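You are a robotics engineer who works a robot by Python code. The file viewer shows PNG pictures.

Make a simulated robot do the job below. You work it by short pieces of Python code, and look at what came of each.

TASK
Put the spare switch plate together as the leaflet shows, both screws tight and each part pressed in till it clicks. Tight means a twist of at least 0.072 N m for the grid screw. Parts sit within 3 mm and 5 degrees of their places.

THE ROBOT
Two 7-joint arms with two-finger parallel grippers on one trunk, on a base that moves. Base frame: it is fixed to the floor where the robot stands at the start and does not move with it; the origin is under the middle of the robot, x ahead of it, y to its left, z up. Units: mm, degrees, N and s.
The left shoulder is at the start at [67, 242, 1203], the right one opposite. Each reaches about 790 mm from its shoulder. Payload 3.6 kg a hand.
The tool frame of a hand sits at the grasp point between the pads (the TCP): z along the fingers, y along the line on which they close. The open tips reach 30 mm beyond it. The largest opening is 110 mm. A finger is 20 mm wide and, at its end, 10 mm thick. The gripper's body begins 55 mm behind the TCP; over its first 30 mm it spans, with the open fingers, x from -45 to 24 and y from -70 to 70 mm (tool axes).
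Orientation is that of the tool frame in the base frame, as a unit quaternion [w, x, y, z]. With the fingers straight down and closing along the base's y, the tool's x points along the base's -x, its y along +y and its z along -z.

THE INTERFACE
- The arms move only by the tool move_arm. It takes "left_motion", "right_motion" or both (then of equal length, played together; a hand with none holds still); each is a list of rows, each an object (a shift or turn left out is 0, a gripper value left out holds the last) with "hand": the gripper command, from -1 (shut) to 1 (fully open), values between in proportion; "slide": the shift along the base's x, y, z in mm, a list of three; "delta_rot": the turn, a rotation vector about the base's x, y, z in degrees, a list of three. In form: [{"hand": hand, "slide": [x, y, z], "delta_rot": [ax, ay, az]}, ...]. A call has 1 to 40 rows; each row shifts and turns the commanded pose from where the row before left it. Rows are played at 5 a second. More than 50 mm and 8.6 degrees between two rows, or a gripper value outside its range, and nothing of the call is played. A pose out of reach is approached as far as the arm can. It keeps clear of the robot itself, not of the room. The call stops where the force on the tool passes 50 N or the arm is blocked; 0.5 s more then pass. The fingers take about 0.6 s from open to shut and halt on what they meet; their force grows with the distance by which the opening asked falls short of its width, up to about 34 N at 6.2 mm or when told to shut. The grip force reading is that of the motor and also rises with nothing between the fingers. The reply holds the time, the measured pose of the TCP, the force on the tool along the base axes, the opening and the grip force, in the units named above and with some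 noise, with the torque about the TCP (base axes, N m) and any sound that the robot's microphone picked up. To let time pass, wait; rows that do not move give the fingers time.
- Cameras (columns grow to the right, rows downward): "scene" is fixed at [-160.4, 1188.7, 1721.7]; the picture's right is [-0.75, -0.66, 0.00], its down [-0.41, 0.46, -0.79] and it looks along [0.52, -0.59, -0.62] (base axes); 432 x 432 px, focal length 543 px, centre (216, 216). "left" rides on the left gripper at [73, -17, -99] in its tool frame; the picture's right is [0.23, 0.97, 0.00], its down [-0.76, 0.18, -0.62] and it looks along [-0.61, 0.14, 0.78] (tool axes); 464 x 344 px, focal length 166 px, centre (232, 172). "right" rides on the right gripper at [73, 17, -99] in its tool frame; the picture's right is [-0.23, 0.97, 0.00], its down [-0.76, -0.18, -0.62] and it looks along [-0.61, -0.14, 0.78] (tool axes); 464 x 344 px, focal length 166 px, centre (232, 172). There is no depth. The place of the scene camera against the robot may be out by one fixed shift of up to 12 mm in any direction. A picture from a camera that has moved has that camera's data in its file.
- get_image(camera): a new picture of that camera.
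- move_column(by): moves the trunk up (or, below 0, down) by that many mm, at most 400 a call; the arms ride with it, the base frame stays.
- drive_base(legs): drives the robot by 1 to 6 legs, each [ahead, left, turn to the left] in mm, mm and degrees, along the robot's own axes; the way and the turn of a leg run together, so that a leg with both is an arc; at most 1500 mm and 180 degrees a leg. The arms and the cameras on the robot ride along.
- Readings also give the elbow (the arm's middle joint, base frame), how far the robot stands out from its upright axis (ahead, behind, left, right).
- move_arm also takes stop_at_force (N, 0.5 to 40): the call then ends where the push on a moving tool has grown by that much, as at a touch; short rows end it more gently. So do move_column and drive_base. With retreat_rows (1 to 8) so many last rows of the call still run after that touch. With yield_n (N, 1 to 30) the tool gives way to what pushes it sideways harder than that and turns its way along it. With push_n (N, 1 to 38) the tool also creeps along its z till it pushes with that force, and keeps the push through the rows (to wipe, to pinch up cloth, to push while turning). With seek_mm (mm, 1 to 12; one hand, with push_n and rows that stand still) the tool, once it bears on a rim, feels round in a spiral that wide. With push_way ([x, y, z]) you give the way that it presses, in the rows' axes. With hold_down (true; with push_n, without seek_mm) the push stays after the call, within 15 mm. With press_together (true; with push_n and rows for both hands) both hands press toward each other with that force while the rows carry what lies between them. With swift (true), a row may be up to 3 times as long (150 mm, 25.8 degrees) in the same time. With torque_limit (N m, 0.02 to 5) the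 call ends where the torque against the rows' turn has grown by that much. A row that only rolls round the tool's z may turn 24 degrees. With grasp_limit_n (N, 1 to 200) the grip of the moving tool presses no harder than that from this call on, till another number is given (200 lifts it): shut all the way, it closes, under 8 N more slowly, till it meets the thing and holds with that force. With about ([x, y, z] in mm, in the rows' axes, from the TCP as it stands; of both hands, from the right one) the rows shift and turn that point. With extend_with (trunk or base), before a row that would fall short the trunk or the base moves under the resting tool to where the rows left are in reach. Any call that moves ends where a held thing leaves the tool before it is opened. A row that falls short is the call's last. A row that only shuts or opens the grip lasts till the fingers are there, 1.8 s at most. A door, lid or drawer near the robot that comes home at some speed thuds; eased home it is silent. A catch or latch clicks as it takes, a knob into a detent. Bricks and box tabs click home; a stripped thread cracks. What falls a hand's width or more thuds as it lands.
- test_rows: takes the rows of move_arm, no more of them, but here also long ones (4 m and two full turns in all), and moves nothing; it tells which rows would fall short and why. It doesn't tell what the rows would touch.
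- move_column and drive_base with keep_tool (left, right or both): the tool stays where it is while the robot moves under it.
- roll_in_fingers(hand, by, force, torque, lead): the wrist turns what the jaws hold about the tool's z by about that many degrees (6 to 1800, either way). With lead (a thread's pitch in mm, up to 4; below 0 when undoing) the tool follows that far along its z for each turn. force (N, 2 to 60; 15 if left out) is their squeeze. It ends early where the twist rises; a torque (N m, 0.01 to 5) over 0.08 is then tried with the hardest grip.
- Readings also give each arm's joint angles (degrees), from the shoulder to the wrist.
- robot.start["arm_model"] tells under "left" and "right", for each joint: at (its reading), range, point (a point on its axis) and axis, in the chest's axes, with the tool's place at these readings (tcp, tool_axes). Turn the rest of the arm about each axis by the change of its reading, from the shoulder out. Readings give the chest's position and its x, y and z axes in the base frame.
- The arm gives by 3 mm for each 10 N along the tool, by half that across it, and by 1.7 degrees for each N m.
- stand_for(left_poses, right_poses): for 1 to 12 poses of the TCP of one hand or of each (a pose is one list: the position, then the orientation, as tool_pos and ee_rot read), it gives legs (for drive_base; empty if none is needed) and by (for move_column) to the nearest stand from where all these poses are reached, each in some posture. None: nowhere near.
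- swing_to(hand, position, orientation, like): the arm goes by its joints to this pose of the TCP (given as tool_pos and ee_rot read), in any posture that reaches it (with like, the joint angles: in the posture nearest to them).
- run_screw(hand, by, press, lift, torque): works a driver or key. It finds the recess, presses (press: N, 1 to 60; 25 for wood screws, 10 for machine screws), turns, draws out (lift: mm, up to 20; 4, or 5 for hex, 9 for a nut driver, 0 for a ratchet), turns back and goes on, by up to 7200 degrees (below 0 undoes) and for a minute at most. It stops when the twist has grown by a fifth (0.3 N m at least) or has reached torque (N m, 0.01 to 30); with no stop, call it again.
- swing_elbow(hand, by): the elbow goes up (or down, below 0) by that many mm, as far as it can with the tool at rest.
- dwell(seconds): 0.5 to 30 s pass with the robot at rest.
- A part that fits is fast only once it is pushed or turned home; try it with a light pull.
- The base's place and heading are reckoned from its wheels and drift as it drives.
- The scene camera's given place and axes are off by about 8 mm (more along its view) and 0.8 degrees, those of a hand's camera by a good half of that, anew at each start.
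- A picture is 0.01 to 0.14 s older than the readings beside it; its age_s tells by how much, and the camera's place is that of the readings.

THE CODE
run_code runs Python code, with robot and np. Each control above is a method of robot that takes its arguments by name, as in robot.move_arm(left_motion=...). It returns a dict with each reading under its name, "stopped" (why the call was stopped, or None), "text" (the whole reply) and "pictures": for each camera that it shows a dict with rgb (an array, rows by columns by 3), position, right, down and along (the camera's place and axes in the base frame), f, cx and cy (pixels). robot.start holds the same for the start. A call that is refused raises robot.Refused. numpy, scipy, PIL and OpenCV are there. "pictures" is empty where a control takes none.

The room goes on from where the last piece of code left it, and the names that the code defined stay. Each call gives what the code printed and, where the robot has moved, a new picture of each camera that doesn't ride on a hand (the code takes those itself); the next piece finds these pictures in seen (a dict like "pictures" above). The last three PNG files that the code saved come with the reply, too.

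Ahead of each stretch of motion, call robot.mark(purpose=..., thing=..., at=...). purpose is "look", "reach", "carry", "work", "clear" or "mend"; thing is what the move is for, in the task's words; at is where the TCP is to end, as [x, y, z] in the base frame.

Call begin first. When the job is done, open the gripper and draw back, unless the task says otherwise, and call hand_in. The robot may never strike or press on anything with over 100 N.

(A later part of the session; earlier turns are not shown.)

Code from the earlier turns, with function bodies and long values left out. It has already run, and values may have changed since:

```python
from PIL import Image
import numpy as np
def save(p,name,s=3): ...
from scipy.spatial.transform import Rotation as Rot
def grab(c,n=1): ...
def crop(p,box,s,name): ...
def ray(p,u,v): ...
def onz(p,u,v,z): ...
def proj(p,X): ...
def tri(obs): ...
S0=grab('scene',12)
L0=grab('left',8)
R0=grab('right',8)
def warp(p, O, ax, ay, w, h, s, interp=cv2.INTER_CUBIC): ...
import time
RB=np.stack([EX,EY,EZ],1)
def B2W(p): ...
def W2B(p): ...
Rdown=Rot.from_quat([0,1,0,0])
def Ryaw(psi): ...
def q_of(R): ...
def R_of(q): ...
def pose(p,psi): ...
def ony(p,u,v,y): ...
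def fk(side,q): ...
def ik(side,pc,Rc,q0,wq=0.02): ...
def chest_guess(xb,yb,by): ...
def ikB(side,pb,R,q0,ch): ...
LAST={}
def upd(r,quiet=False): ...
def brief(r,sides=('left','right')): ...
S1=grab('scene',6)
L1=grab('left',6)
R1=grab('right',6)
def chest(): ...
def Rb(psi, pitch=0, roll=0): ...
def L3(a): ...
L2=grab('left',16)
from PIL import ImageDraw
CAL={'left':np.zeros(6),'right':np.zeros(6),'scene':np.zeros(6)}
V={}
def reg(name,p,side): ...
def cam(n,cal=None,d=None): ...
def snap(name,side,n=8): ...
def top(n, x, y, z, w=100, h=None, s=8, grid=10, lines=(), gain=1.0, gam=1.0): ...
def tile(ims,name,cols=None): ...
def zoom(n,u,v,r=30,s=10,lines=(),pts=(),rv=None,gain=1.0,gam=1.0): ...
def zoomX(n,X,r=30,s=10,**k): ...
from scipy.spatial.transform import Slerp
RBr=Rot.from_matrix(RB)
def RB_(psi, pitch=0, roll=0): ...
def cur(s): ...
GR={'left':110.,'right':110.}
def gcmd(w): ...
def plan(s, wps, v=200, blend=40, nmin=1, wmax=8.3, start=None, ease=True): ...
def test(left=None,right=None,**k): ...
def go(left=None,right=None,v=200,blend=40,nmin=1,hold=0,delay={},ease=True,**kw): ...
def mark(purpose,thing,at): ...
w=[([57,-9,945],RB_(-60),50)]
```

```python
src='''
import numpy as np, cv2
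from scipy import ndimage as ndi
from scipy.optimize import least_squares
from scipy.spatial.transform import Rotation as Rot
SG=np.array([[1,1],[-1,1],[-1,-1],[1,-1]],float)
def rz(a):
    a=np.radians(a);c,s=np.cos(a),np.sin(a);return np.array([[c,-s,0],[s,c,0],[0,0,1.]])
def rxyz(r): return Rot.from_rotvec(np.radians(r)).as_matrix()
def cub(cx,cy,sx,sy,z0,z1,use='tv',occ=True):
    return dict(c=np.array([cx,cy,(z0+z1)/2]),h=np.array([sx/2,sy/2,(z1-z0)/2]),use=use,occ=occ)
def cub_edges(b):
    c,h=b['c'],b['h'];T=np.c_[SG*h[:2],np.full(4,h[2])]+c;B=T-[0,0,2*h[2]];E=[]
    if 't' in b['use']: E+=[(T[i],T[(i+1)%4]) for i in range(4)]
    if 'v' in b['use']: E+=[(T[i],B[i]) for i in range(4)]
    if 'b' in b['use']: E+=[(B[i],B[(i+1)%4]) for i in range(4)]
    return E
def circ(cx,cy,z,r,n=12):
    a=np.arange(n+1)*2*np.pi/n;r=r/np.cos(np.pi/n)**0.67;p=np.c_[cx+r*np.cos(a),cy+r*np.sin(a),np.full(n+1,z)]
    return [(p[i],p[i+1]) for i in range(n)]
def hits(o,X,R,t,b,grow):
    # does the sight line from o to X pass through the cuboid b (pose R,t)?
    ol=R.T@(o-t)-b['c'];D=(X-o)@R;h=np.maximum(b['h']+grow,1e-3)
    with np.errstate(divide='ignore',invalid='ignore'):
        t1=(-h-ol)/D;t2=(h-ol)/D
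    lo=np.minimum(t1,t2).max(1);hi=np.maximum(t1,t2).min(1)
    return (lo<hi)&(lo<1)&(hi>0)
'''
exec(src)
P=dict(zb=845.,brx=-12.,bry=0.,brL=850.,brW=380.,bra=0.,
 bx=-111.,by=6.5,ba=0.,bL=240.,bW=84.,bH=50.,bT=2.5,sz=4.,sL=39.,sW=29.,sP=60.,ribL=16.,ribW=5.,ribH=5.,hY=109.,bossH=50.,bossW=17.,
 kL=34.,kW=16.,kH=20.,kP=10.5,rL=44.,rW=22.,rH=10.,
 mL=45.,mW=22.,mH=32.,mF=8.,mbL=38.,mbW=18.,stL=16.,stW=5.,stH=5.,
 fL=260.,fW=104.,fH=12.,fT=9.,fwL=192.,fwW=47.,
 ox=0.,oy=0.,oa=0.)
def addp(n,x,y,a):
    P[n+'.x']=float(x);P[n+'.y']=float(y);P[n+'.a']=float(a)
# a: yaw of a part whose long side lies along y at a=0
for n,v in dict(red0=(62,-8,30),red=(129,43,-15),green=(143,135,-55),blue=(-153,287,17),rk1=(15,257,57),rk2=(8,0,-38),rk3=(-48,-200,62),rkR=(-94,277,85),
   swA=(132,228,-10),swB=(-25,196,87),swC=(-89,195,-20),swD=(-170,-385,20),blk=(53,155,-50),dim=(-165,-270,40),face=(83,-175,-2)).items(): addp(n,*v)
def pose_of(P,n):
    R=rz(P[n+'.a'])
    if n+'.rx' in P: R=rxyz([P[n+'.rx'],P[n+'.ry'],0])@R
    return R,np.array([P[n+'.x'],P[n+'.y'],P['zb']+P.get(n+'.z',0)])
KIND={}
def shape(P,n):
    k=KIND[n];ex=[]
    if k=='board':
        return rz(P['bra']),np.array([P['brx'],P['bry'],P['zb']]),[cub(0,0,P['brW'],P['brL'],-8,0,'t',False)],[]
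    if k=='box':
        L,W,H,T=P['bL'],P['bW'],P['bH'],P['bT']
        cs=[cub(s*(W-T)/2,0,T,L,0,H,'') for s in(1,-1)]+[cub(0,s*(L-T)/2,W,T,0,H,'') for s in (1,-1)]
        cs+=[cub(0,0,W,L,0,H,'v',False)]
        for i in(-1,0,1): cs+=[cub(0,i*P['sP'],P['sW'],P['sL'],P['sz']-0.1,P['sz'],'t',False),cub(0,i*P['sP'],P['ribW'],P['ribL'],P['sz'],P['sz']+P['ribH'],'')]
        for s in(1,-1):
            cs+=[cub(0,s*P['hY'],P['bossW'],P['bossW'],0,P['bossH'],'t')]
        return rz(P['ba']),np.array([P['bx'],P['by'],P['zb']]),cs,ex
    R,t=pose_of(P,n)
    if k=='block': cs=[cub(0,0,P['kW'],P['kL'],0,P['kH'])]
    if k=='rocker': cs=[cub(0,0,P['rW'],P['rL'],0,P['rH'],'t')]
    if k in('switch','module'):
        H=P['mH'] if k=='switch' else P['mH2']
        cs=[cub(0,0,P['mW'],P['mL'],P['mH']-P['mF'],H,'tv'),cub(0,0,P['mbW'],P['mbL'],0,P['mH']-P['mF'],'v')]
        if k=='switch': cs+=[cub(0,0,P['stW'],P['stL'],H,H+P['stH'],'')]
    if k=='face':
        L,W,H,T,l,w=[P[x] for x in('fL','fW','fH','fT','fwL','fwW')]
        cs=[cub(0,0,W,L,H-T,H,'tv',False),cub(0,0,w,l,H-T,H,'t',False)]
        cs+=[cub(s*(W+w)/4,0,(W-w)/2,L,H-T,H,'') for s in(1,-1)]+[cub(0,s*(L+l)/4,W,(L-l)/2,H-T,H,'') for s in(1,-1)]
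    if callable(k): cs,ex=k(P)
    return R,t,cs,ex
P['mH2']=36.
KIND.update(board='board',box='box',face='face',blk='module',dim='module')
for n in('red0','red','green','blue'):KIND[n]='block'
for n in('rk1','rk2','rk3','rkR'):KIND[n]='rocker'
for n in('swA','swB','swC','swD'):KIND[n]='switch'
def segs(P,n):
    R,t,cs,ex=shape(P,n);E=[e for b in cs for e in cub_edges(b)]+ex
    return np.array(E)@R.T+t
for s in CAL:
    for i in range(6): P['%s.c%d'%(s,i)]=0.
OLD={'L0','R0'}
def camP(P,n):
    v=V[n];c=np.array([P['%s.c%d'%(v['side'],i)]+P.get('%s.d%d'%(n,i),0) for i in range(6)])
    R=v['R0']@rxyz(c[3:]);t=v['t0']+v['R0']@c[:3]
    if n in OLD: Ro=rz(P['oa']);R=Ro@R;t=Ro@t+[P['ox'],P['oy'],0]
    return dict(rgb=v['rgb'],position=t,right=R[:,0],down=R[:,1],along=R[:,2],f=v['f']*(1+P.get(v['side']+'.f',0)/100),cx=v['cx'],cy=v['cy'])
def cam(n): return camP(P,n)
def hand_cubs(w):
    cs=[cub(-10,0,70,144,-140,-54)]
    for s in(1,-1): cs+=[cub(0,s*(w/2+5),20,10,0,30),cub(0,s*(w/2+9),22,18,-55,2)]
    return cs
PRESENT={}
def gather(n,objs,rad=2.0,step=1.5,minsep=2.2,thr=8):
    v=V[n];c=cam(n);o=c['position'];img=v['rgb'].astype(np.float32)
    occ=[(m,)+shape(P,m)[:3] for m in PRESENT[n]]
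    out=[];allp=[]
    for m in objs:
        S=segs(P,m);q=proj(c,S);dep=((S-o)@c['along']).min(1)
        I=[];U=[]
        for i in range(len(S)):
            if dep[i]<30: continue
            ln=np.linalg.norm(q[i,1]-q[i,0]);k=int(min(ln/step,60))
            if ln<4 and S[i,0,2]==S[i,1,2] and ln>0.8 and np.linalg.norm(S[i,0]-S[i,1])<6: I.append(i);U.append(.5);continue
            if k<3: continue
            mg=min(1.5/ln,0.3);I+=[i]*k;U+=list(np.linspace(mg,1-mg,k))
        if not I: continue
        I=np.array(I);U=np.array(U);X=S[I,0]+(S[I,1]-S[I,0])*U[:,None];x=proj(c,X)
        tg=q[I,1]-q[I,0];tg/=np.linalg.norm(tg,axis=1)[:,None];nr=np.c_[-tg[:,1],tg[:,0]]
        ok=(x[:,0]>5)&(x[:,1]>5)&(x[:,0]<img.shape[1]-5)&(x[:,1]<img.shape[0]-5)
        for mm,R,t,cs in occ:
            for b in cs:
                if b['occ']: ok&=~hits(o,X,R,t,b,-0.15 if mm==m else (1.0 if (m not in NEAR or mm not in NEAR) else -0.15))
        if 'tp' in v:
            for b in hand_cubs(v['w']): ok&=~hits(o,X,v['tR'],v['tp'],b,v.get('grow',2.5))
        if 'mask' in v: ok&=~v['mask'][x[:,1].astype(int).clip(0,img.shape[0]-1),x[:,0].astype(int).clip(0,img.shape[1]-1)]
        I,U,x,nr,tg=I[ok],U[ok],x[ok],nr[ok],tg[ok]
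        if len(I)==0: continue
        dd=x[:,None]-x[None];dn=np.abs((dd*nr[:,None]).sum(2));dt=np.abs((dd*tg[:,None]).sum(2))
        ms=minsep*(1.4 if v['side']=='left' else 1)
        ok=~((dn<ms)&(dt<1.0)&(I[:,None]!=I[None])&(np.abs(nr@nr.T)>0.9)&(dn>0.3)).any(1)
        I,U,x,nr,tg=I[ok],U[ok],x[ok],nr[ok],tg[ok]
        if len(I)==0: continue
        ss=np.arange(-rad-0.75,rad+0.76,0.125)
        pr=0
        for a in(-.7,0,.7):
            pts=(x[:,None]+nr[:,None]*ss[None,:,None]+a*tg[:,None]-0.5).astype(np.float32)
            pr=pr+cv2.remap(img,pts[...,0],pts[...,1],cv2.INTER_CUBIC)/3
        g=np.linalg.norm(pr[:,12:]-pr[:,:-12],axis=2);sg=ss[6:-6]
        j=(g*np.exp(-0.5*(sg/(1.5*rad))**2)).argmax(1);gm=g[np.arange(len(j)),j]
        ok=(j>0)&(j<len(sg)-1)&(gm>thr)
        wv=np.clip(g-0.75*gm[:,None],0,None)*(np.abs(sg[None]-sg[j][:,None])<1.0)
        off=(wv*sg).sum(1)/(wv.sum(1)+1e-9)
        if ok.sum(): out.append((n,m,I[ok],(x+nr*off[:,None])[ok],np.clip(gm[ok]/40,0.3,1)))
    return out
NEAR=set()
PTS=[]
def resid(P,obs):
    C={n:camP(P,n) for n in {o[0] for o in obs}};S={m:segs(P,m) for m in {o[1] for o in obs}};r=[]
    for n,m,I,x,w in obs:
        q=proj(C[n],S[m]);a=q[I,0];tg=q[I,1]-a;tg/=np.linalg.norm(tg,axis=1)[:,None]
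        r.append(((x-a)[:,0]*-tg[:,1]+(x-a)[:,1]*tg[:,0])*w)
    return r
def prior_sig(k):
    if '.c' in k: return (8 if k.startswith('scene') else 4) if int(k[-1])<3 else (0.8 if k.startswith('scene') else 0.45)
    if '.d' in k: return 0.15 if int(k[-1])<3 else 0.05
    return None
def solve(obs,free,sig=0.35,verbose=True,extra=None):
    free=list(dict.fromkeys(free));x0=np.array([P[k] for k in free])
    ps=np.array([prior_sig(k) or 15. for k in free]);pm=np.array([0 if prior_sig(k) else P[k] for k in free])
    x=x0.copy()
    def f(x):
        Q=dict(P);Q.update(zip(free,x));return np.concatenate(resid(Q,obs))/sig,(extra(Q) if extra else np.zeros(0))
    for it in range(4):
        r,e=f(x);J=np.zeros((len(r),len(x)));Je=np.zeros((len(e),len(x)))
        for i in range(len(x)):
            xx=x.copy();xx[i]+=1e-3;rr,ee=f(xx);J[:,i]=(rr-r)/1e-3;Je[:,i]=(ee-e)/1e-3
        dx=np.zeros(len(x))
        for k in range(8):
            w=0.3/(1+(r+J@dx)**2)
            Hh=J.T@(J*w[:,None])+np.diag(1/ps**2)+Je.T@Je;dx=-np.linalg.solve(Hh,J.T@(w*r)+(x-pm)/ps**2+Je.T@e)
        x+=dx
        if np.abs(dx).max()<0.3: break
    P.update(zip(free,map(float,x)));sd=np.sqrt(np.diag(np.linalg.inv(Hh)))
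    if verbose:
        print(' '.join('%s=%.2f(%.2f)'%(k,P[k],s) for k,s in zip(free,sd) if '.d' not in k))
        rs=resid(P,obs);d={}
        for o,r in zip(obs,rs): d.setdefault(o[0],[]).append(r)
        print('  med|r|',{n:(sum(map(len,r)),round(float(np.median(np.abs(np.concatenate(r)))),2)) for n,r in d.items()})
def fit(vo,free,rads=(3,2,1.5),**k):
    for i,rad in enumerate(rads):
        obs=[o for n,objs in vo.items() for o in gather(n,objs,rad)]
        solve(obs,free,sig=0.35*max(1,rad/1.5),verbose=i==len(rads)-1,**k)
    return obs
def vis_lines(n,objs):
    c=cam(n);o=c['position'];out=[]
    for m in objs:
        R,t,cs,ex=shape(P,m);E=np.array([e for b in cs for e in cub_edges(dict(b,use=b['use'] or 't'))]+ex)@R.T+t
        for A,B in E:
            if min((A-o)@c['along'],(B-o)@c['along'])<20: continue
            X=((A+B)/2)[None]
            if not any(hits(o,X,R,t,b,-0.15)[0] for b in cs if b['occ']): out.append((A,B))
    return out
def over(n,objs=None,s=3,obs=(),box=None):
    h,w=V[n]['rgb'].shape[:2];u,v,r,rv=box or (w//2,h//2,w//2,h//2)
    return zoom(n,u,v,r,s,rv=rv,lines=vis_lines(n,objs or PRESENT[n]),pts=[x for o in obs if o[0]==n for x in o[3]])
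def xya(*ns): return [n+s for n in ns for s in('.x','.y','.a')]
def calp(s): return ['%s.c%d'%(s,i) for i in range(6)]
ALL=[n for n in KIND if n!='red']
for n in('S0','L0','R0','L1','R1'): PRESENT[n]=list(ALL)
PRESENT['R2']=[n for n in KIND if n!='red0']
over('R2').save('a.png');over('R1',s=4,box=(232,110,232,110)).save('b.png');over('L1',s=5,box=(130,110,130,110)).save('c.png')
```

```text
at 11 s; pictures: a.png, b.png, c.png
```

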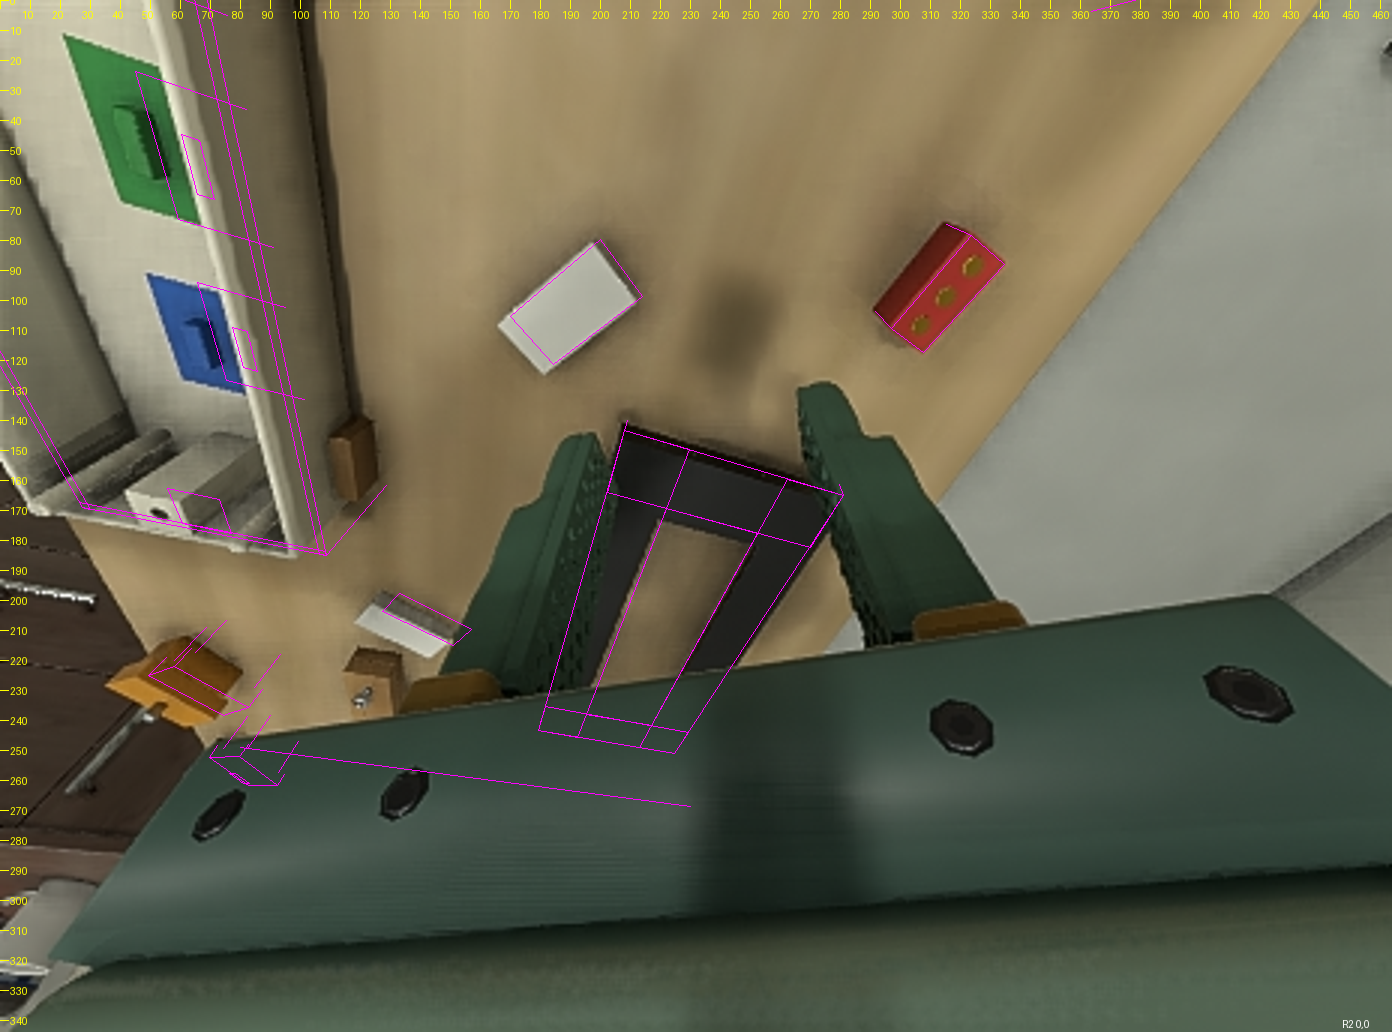

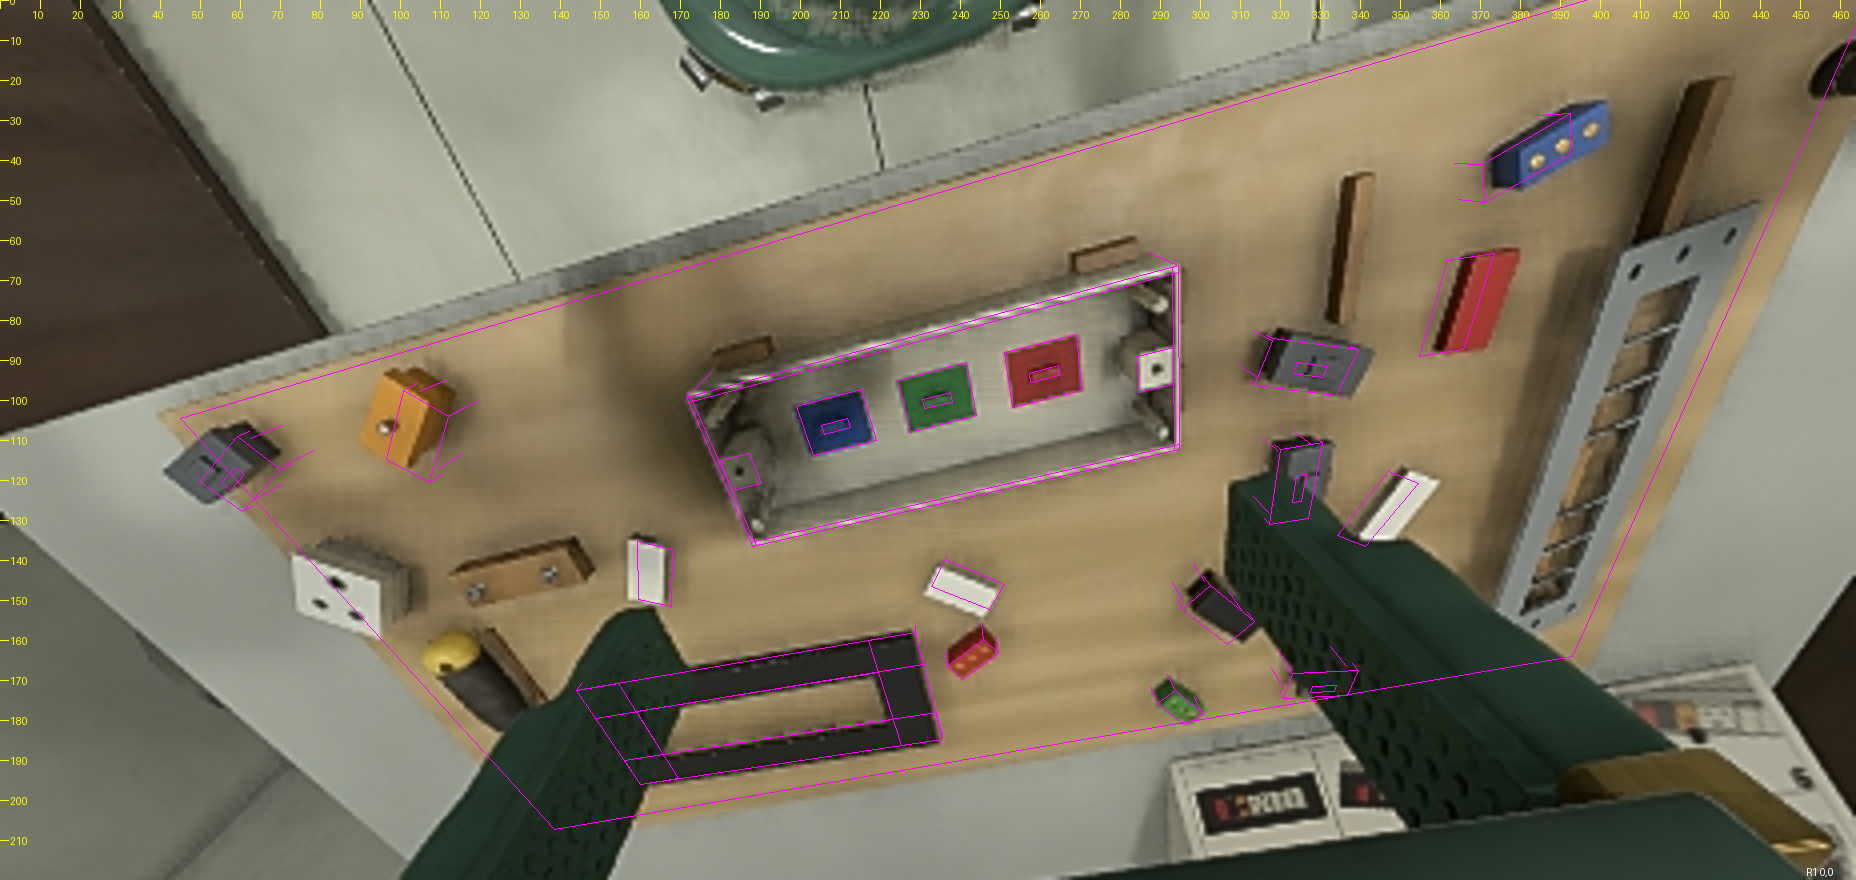

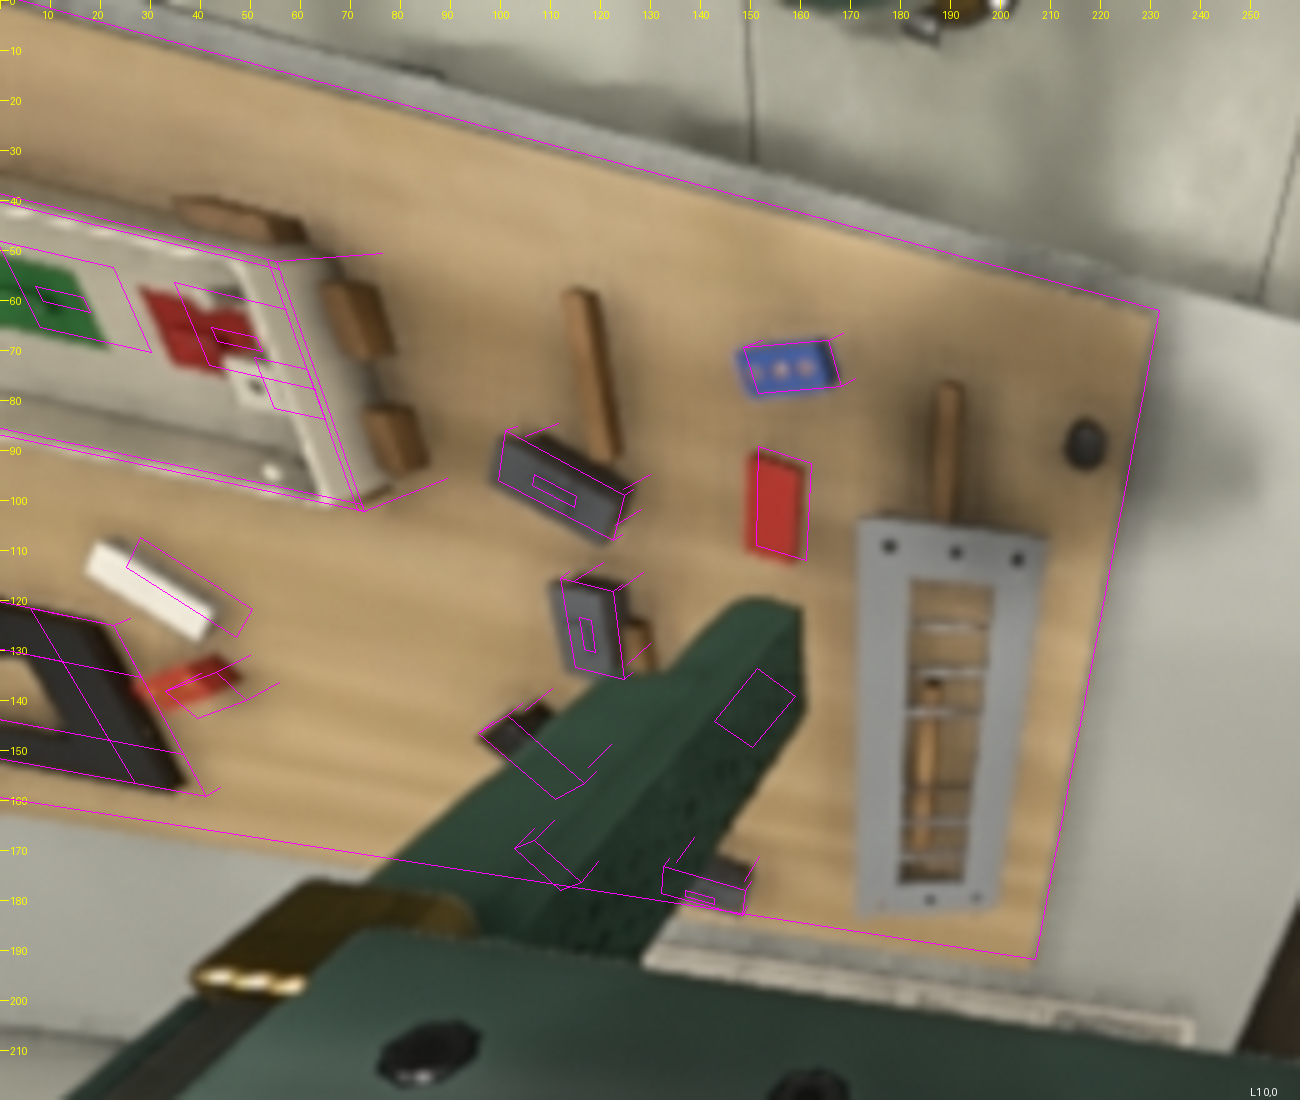

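```python
def S5(u,v): return (u/5+90,v/5+110)
D=lambda k:(lambda u,v:(u/k,v/k));d3,d4,d5=D(3),D(4),D(5)
PK={'hL':dict(R1=d4(1157,369),L1=d5(256,387),R0=d3(1160,295),L0=d3(556,389),S0=S5(817,510)),
'hR':dict(R1=d4(739,471),R2=d3(160,513),R0=d3(884,407),L0=d3(311,392),S0=S5(983,306)),
'g1':dict(R1=d4(1636,271),L1=d5(889,546),L0=d3(803,397),S0=S5(568,796)),
'g2':dict(R1=d4(1684,253),L1=d5(956,552),L0=d3(831,393),S0=S5(539,850)),
'g3':dict(R1=d4(1730,235),L1=d5(1017,559),L0=d3(857,390),S0=S5(507,902)),
'g5':dict(R1=d4(1537,623),L1=d5(930,899),S0=S5(148,693)),
'g6':dict(R1=d4(1571,607),L1=d5(976,897),S0=S5(115,740)),
'bl':dict(R1=d4(1562,146),L1=d5(781,369),L0=d3(760,331),S0=S5(730,794)),
'NR':dict(R1=d4(158,412),R0=d3(539,437),S0=d3(1052,430)),
'NL':dict(L1=d5(1152,312),L0=d3(925,265),S0=S5(677,1073)),
'FL':dict(L1=d5(1030,967),L0=d3(845,584),S0=d3(244,789)),
'FR':dict(R0=d3(699,646),S0=d3(728,346)),
'gNL':dict(R1=d4(968,363),R2=d3(64,35)),'gNR':dict(R1=d4(897,380),R2=d3(118,206)),
'bNL':dict(R1=d4(861,391),R2=d3(147,273)),'bNR':dict(R1=d4(795,407),R2=d3(181,381)),
'wNL':dict(R1=d4(876,675),R2=d3(659,520)),'wFL':dict(R1=d4(889,718),R2=d3(755,546)),
'r1':dict(R2=d3(637,301),R1=d4(985,615),L1=d5(205,641)),'r2':dict(R2=d3(594,241),R1=d4(999,590),L1=d5(218,614)),
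'r3':dict(R2=d3(498,325),R1=d4(934,566),L1=d5(97,541)),'r4':dict(R2=d3(545,375),R1=d4(923,594),L1=d5(86,573)),
'so':dict(R1=d4(337,583),R0=d3(628,514),L0=d3(35,395)),
'sp':dict(R1=d4(387,428),R0=d3(681,422),L0=d3(76,319),S0=S5(1187,212)),
's1':dict(R1=d4(549,575),R2=d3(362,700),R0=d3(744,484),L0=d3(193,421),S0=S5(1012,203))}
def triV(o): return tri([(cam(n),*uv) for n,uv in o.items()])
free=calp('left')+calp('right')+calp('scene')+['ox','oy','oa']
names=list(PK);X0=np.array([triV(PK[k])[0] for k in names])
def f(x):
    Q=dict(P);Q.update(zip(free,x));X=x[len(free):].reshape(-1,3);C={n:camP(Q,n) for n in('S0','L0','R0','L1','R1','R2')}
    r=[(proj(C[n],X[i])-uv)/0.4 for i,k in enumerate(names) for n,uv in PK[k].items()]
    return np.r_[np.concatenate(r),[x[i]/(prior_sig(k) or (5 if k!='oa' else .7)) for i,k in enumerate(free)]]
s=least_squares(f,np.r_[np.zeros(len(free)),X0.ravel()],loss='soft_l1')
P.update(zip(free,map(float,s.x)));sd=np.sqrt(np.diag(np.linalg.inv(s.jac.T@s.jac)))
print([(k,round(P[k],2),round(sd[i],2)) for i,k in enumerate(free)])
for k in names:
    X,e=triV(PK[k]);print(k,X,np.abs(e).max().round(2))
```

```text
[('left.c0', 2.16, np.float64(2.76)), ('left.c1', 5.86, np.float64(3.8)), ('left.c2', -1.26, np.float64(3.3)), ('left.c3', 0.06, np.float64(0.32)), ('left.c4', 0.13, np.float64(0.24)), ('left.c5', 0.24, np.float64(0.26)), ('right.c0', -1.87, np.float64(1.66)), ('right.c1', 0.87, np.float64(2.86)), ('right.c2', 8.38, np.float64(3.39)), ('right.c3', -0.31, np.float64(0.3)), ('right.c4', 0.42, np.float64(0.2)), ('right.c5', 0.07, np.float64(0.23)), ('scene.c0', 1.72, np.float64(5.68)), ('scene.c1', 14.42, np.float64(7.79)), ('scene.c2', -5.52, np.float64(6.67)), ('scene.c3', 0.52, np.float64(0.33)), ('scene.c4', 0.28, np.float64(0.22)), ('scene.c5',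 -0.64, np.float64(0.32)), ('ox', 2.93, np.float64(1.42)), ('oy', 2.98, np.float64(1.39)), ('oa', 0.21, np.float64(0.12))]
hL [-108.44  111.44  902.32] 0.61
hR [-108.41  -98.17  904.21] 0.91
g1 [-93.43 332.71 883.26] 0.32
g2 [-93.63 359.98 873.92] 0.18
g3 [-93.19 386.45 865.04] 0.31
g5 [116.88 360.18 874.86] 0.18
g6 [116.89 386.42 866.02] 0.21
bl [-150.79  288.7   875.73] 0.56
NR [-199.2  -406.95  861.72] 0.25
NL [-198.31  426.07  852.52] 0.37
FL [178.68 427.47 857.64] 0.68
FR [ 179.81 -413.    857.8 ] 0.15
gNL [-121.56   25.66  862.65] 0.37
gNR [-122.26  -12.75  863.73] 0.59
bNL [-121.37  -32.45  862.9 ] 0.14
bNR [-121.82  -69.85  863.91] 0.31
wNL [ 59.82 -76.16 871.35] 0.39
wFL [104.96 -79.58 868.16] 1.19
r1 [ 31.37   7.15 866.24] 0.65
r2 [ 14.82  19.69 866.09] 0.46
r3 [-11.86 -16.36 866.02] 1.64
r4 [  5.45 -28.26 867.12] 0.86
so [ -96.09 -363.51  888.98] 0.67
sp [-167.66 -264.41  895.29] 0.47
s1 [ -69.09 -242.75  882.32] 0.7
at 11 s; pictures: none, as the robot has not moved
```

```python
tile([top('R1',-10,215,878,450,400,3.2,20)],'a.png')
tile([top('R0',-10,-215,878,450,400,3.2,20)],'b.png')
tile([top('L0',-10,215,878,450,400,3.2,20)],'c.png')
```

```text
at 11 s; pictures: a.png, b.png, c.png
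```

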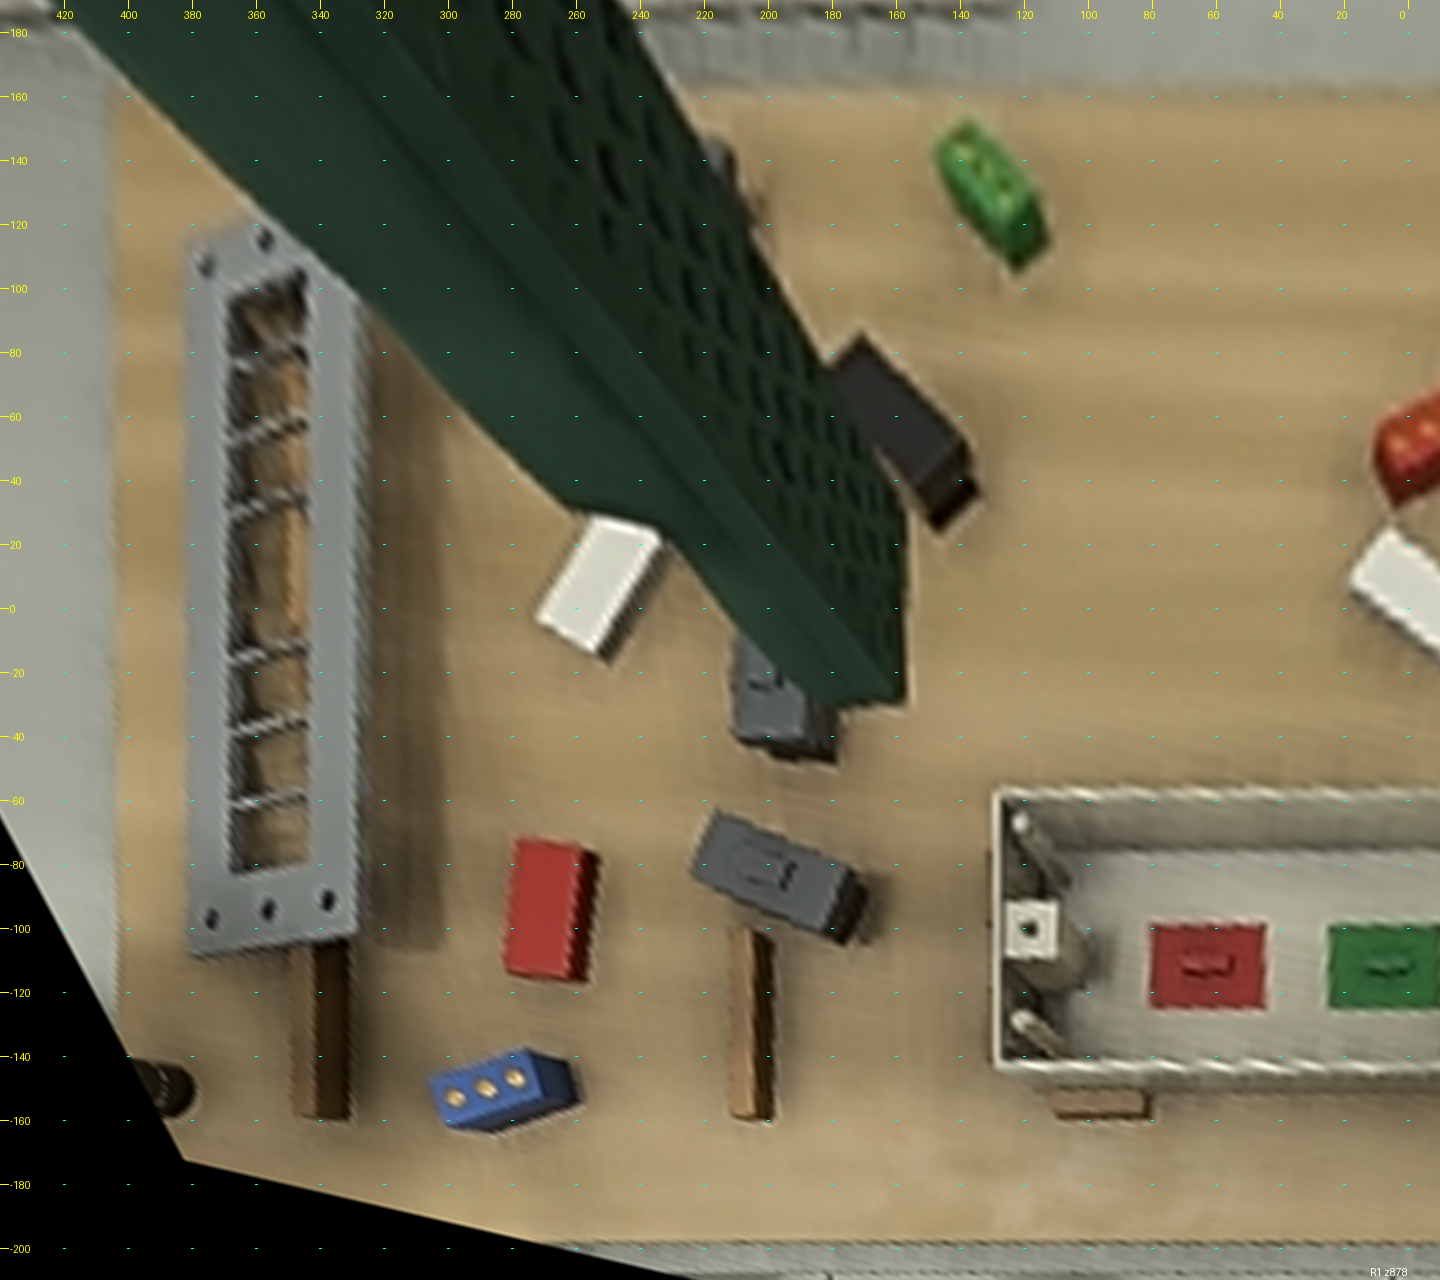

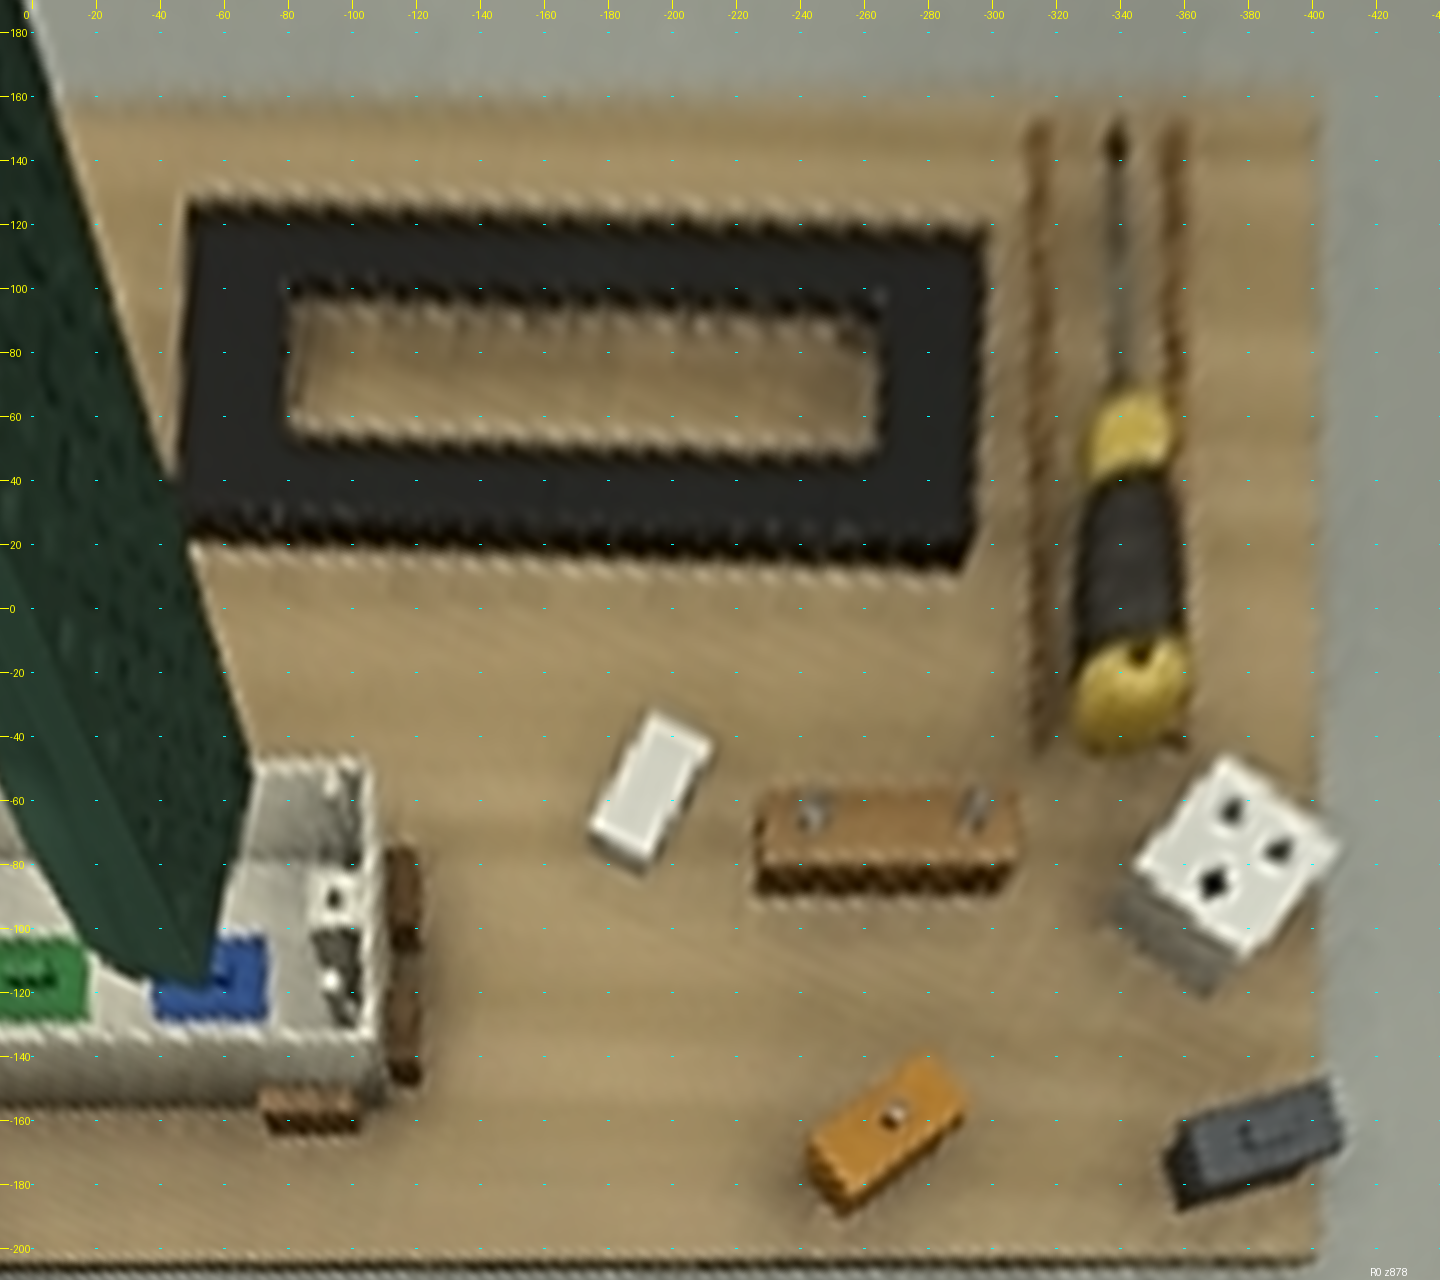

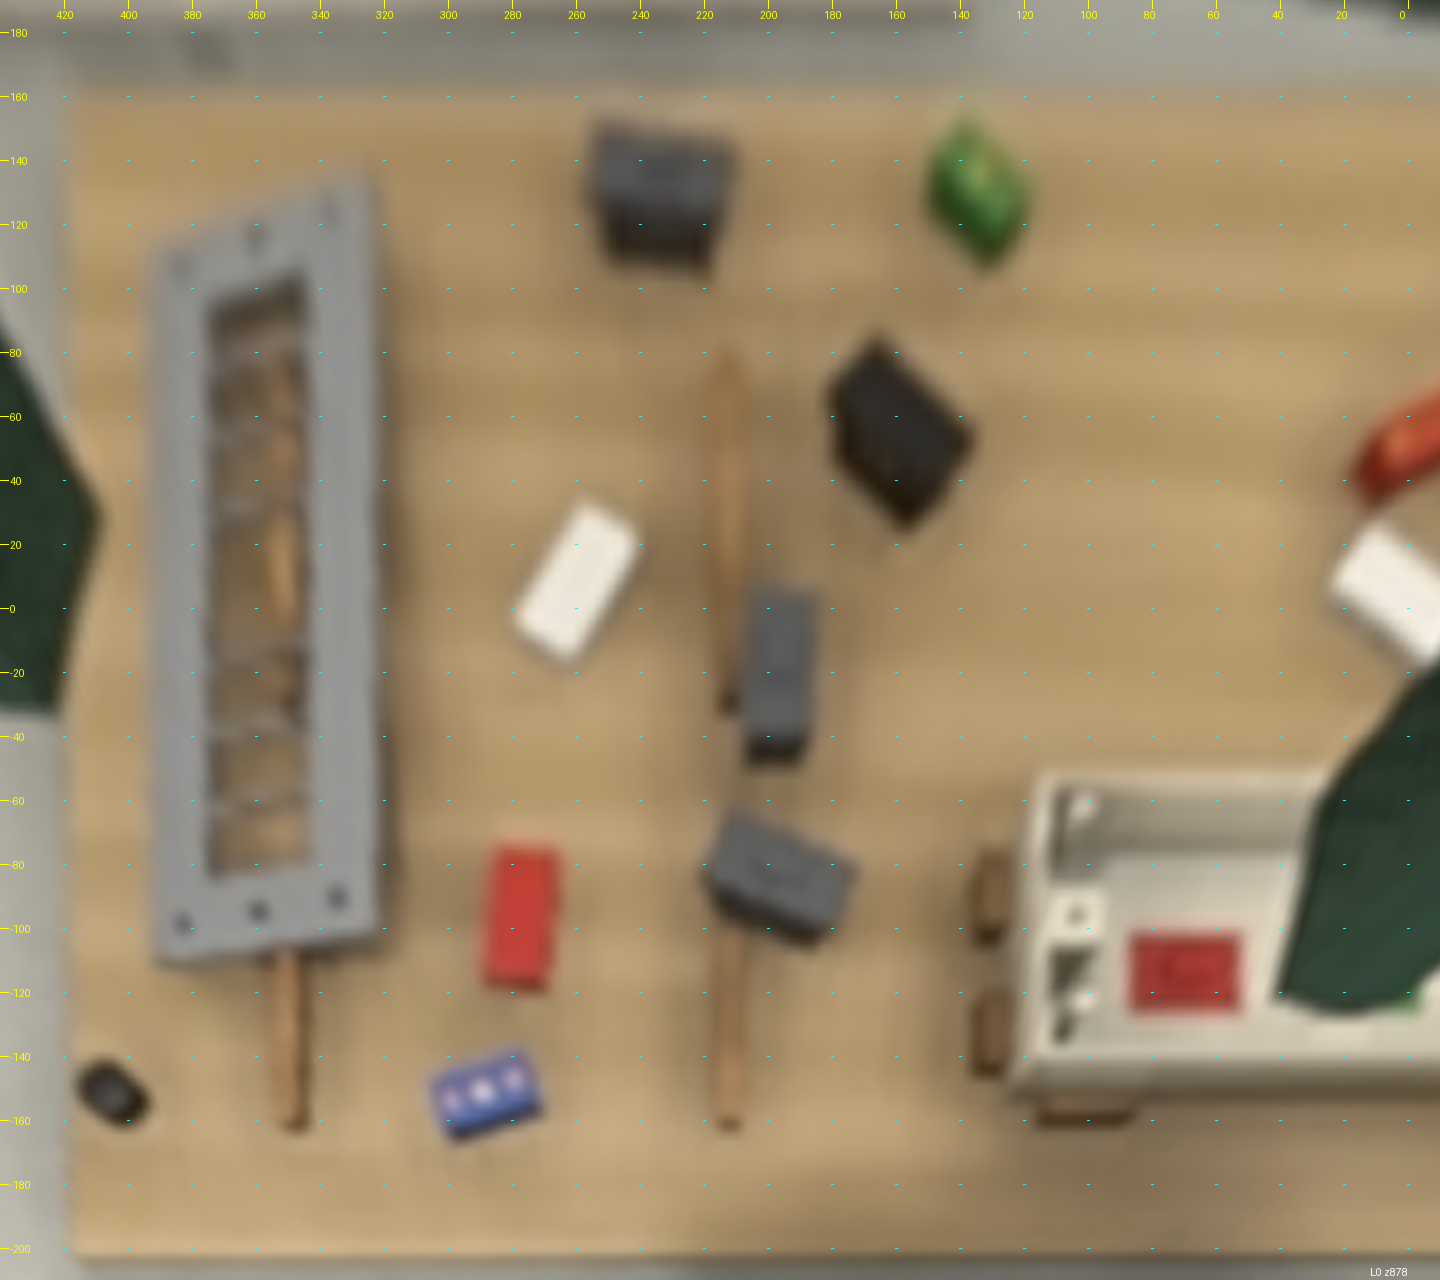

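```python
def rez(n,x,y,z0,z1):
    o=cam(n)['position'];Q=np.array([x,y,z0],float);return o+(Q-o)*(z1-o[2])/(z0-o[2])
P.update(zb=858.,brx=-10,bry=7,brL=838,brW=378,bx=-108.4,by=6.6,bL=230,bW=81,bH=46,sz=4.5,sL=38,sW=28,sP=58,hY=105,bossH=45,bossW=16,kL=32,kW=15,kH=18,rL=43,rW=21,rH=8,mH=26,mH2=30,mF=6,mL=44,mW=21,mbL=37,mbW=17,stH=4,fL=250,fW=100,fH=12,fT=8,fwL=184,fwW=46)
for n,(vw,x,y,z,a) in dict(red0=('R1',57,-7,876,30),green=('R1',137,134,876,-52),blue=('R1',-150,288,876,16),rk1=('L0',10,260,866,57),rk3=('R0',-56,-193,866,62),rkR=('L0',-96,277,866,85),
  swA=('L0',140,233,884,-10),swB=('L0',-18,196,884,87),swC=('L0',-82,195,884,-20),swD=('R0',-164,-385,884,17),blk=('R1',62,160,888,-47),dim=('R0',-160,-268,888,35),face=('R0',73,-172,870,-2)).items():
    X=rez(vw,x,y,878,z);addp(n,X[0],X[1],a)
addp('rk2',10,-4.5,-38);X=onz(cam('R2'),946/3,297/3,876);addp('red',X[0],X[1],-15)
VO={n:list(PRESENT[n]) for n in ('S0','L0','R0','L1','R1','R2')}
for n in VO: V[n]['grow']=4
m=np.zeros((432,432),bool);m[:163,260:320]=True;V['S0']['mask']=m
parts=[n for n in KIND if n not in('board','box')]
DIM='zb brx bry brL brW bra bx by ba bL bW bH sz sL sW sP hY bossH bossW kL kW kH rL rW rH mL mW mH mH2 mF mbL mbW fL fW fH fwL fwW'.split()
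t=time.time()
obs=fit(VO,DIM+xya(*parts),rads=(3,2.5))
obs=fit(VO,DIM+xya(*parts)+calp('left')+calp('right')+calp('scene')+['ox','oy','oa'],rads=(2,1.5,1.5))
print(time.time()-t)
over('R2',obs=obs).save('a.png');over('R1',s=4,box=(232,110,232,110),obs=obs).save('b.png');over('S0',s=5,box=(220,220,130,110),obs=obs).save('c.png')
```

```text
zb=856.26(0.33) brx=-6.45(0.34) bry=5.17(0.36) brL=843.53(0.70) brW=381.37(0.62) bra=0.07(0.04) bx=-108.21(0.13) by=6.65(0.12) ba=0.02(0.10) bL=230.41(1.26) bW=79.55(0.70) bH=46.00(15.00) sz=6.44(0.38) sL=37.75(0.22) sW=27.27(0.34) sP=58.01(0.19) hY=106.08(0.34) bossH=47.19(0.44) bossW=17.19(0.40) kL=31.84(0.30) kW=15.91(0.25) kH=20.92(0.61) rL=43.41(0.34) rW=21.65(0.22) rH=10.90(0.43) mL=45.35(0.46) mW=22.61(0.30) mH=27.71(0.43) mH2=31.44(0.67) mF=6.00(15.00) mbL=37.44(0.81) mbW=19.97(0.63) fL=255.15(0.85) fW=107.63(0.59) fH=14.45(0.62) fwL=187.59(1.00) fwW=42.71(0.68) face.x=77.67(0.49) face.y=-171.96(0.52) face.a=-2.09(0.19) blk.x=54.20(0.57) blk.y=159.84(0.57) blk.a=-45.49(1.94) dim.x=-167.03(0.33) dim.y=-266.48(0.62) dim.a=37.22(1.27) red0.x=56.64(0.69) red0.y=-8.03(0.94) red0.a=27.88(2.03) red.x=120.45(0.31) red.y=38.73(0.17) red.a=-14.68(0.89) green.x=137.17(0.92) green.y=132.20(0.90) green.a=-50.94(3.95) blue.x=-150.28(0.27) blue.y=289.01(0.38) blue.a=18.32(1.43) rk1.x=15.58(0.54) rk1.y=259.35(0.47) rk1.a=58.15(2.01) rk2.x=9.43(0.16) rk2.y=-4.02(0.20) rk2.a=-37.57(0.58) rk3.x=-49.05(0.71) rk3.y=-195.38(0.63) rk3.a=62.48(2.70) rkR.x=-91.64(0.42) rkR.y=278.32(0.29) rkR.a=83.69(1.36) swA.x=131.73(0.52) swA.y=233.67(0.57) swA.a=-11.34(2.23) swB.x=-21.56(0.48) swB.y=196.49(0.30) swB.a=88.82(1.45) swC.x=-84.56(0.27) swC.y=197.10(0.32) swC.a=-22.80(0.98) swD.x=-169.12(0.39) swD.y=-383.92(0.69) swD.a=16.38(1.44)
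  med|r| {'S0': (809, 0.23), 'L0': (705, 0.26), 'R0': (838, 0.26), 'L1': (595, 0.22), 'R1': (763, 0.18), 'R2': (442, 0.12)}
zb=857.11(2.74) brx=-8.63(0.73) bry=7.05(0.57) brL=842.58(1.31) brW=380.20(0.82) bra=0.10(0.18) bx=-109.40(0.66) by=7.05(0.48) ba=0.07(0.19) bL=232.26(0.93) bW=79.61(0.46) bH=46.00(15.00) sz=5.33(0.32) sL=37.76(0.16) sW=27.18(0.22) sP=58.15(0.16) hY=105.56(0.29) bossH=46.00(0.37) bossW=16.46(0.26) kL=31.95(0.21) kW=15.86(0.15) kH=20.51(0.39) rL=43.28(0.24) rW=21.63(0.14) rH=10.31(0.29) mL=45.10(0.29) mW=22.38(0.19) mH=27.36(0.31) mH2=30.35(0.46) mF=6.00(15.00) mbL=36.58(0.54) mbW=20.62(0.40) fL=255.08(0.65) fW=106.81(0.43) fH=12.86(0.47) fwL=187.66(0.67) fwW=41.21(0.50) face.x=75.90(0.46) face.y=-171.72(0.58) face.a=-2.35(0.22) blk.x=53.23(1.17) blk.y=161.05(0.81) blk.a=-45.32(1.23) dim.x=-168.36(0.53) dim.y=-266.04(0.60) dim.a=36.57(0.79) red0.x=55.69(0.75) red0.y=-6.41(0.75) red0.a=28.00(1.16) red.x=120.05(0.83) red.y=39.50(0.75) red.a=-14.75(0.57) green.x=135.55(1.23) green.y=133.99(1.01) green.a=-49.48(2.50) blue.x=-151.77(1.50) blue.y=290.24(0.92) blue.a=17.67(0.86) rk1.x=14.28(1.44) rk1.y=260.86(0.89) rk1.a=58.38(1.25) rk2.x=8.84(0.61) rk2.y=-3.35(0.47) rk2.a=-37.53(0.40) rk3.x=-50.99(0.51) rk3.y=-194.32(0.42) rk3.a=60.63(1.62) rkR.x=-92.70(1.48) rkR.y=279.56(0.85) rkR.a=83.82(0.81) swA.x=130.20(1.42) swA.y=234.72(1.04) swA.a=-9.91(1.48) swB.x=-22.62(1.23) swB.y=197.74(0.73) swB.a=88.88(0.89) swC.x=-85.86(1.21) swC.y=198.04(0.73) swC.a=-22.62(0.65) swD.x=-170.23(0.82) swD.y=-382.07(0.67) swD.a=15.93(0.91) left.c0=2.48(1.16) left.c1=6.45(2.28) left.c2=-3.30(2.40) left.c3=0.24(0.08) left.c4=0.36(0.12) left.c5=0.17(0.15) right.c0=-2.71(0.73) right.c1=1.29(1.78) right.c2=7.63(2.11) right.c3=-0.07(0.06) right.c4=0.59(0.12) right.c5=0.09(0.14) scene.c0=-0.34(4.31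) scene.c1=9.76(2.65) scene.c2=-5.22(3.16) scene.c3=0.29(0.07) scene.c4=0.37(0.15) scene.c5=-0.84(0.13) ox=2.29(0.78) oy=1.68(0.72) oa=0.01(0.04)
  med|r| {'S0': (828, 0.11), 'L0': (684, 0.18), 'R0': (815, 0.13), 'L1': (582, 0.15), 'R1': (766, 0.11), 'R2': (429, 0.08)}
12.933800220489502
at 11 s; pictures: a.png, b.png, c.png
```

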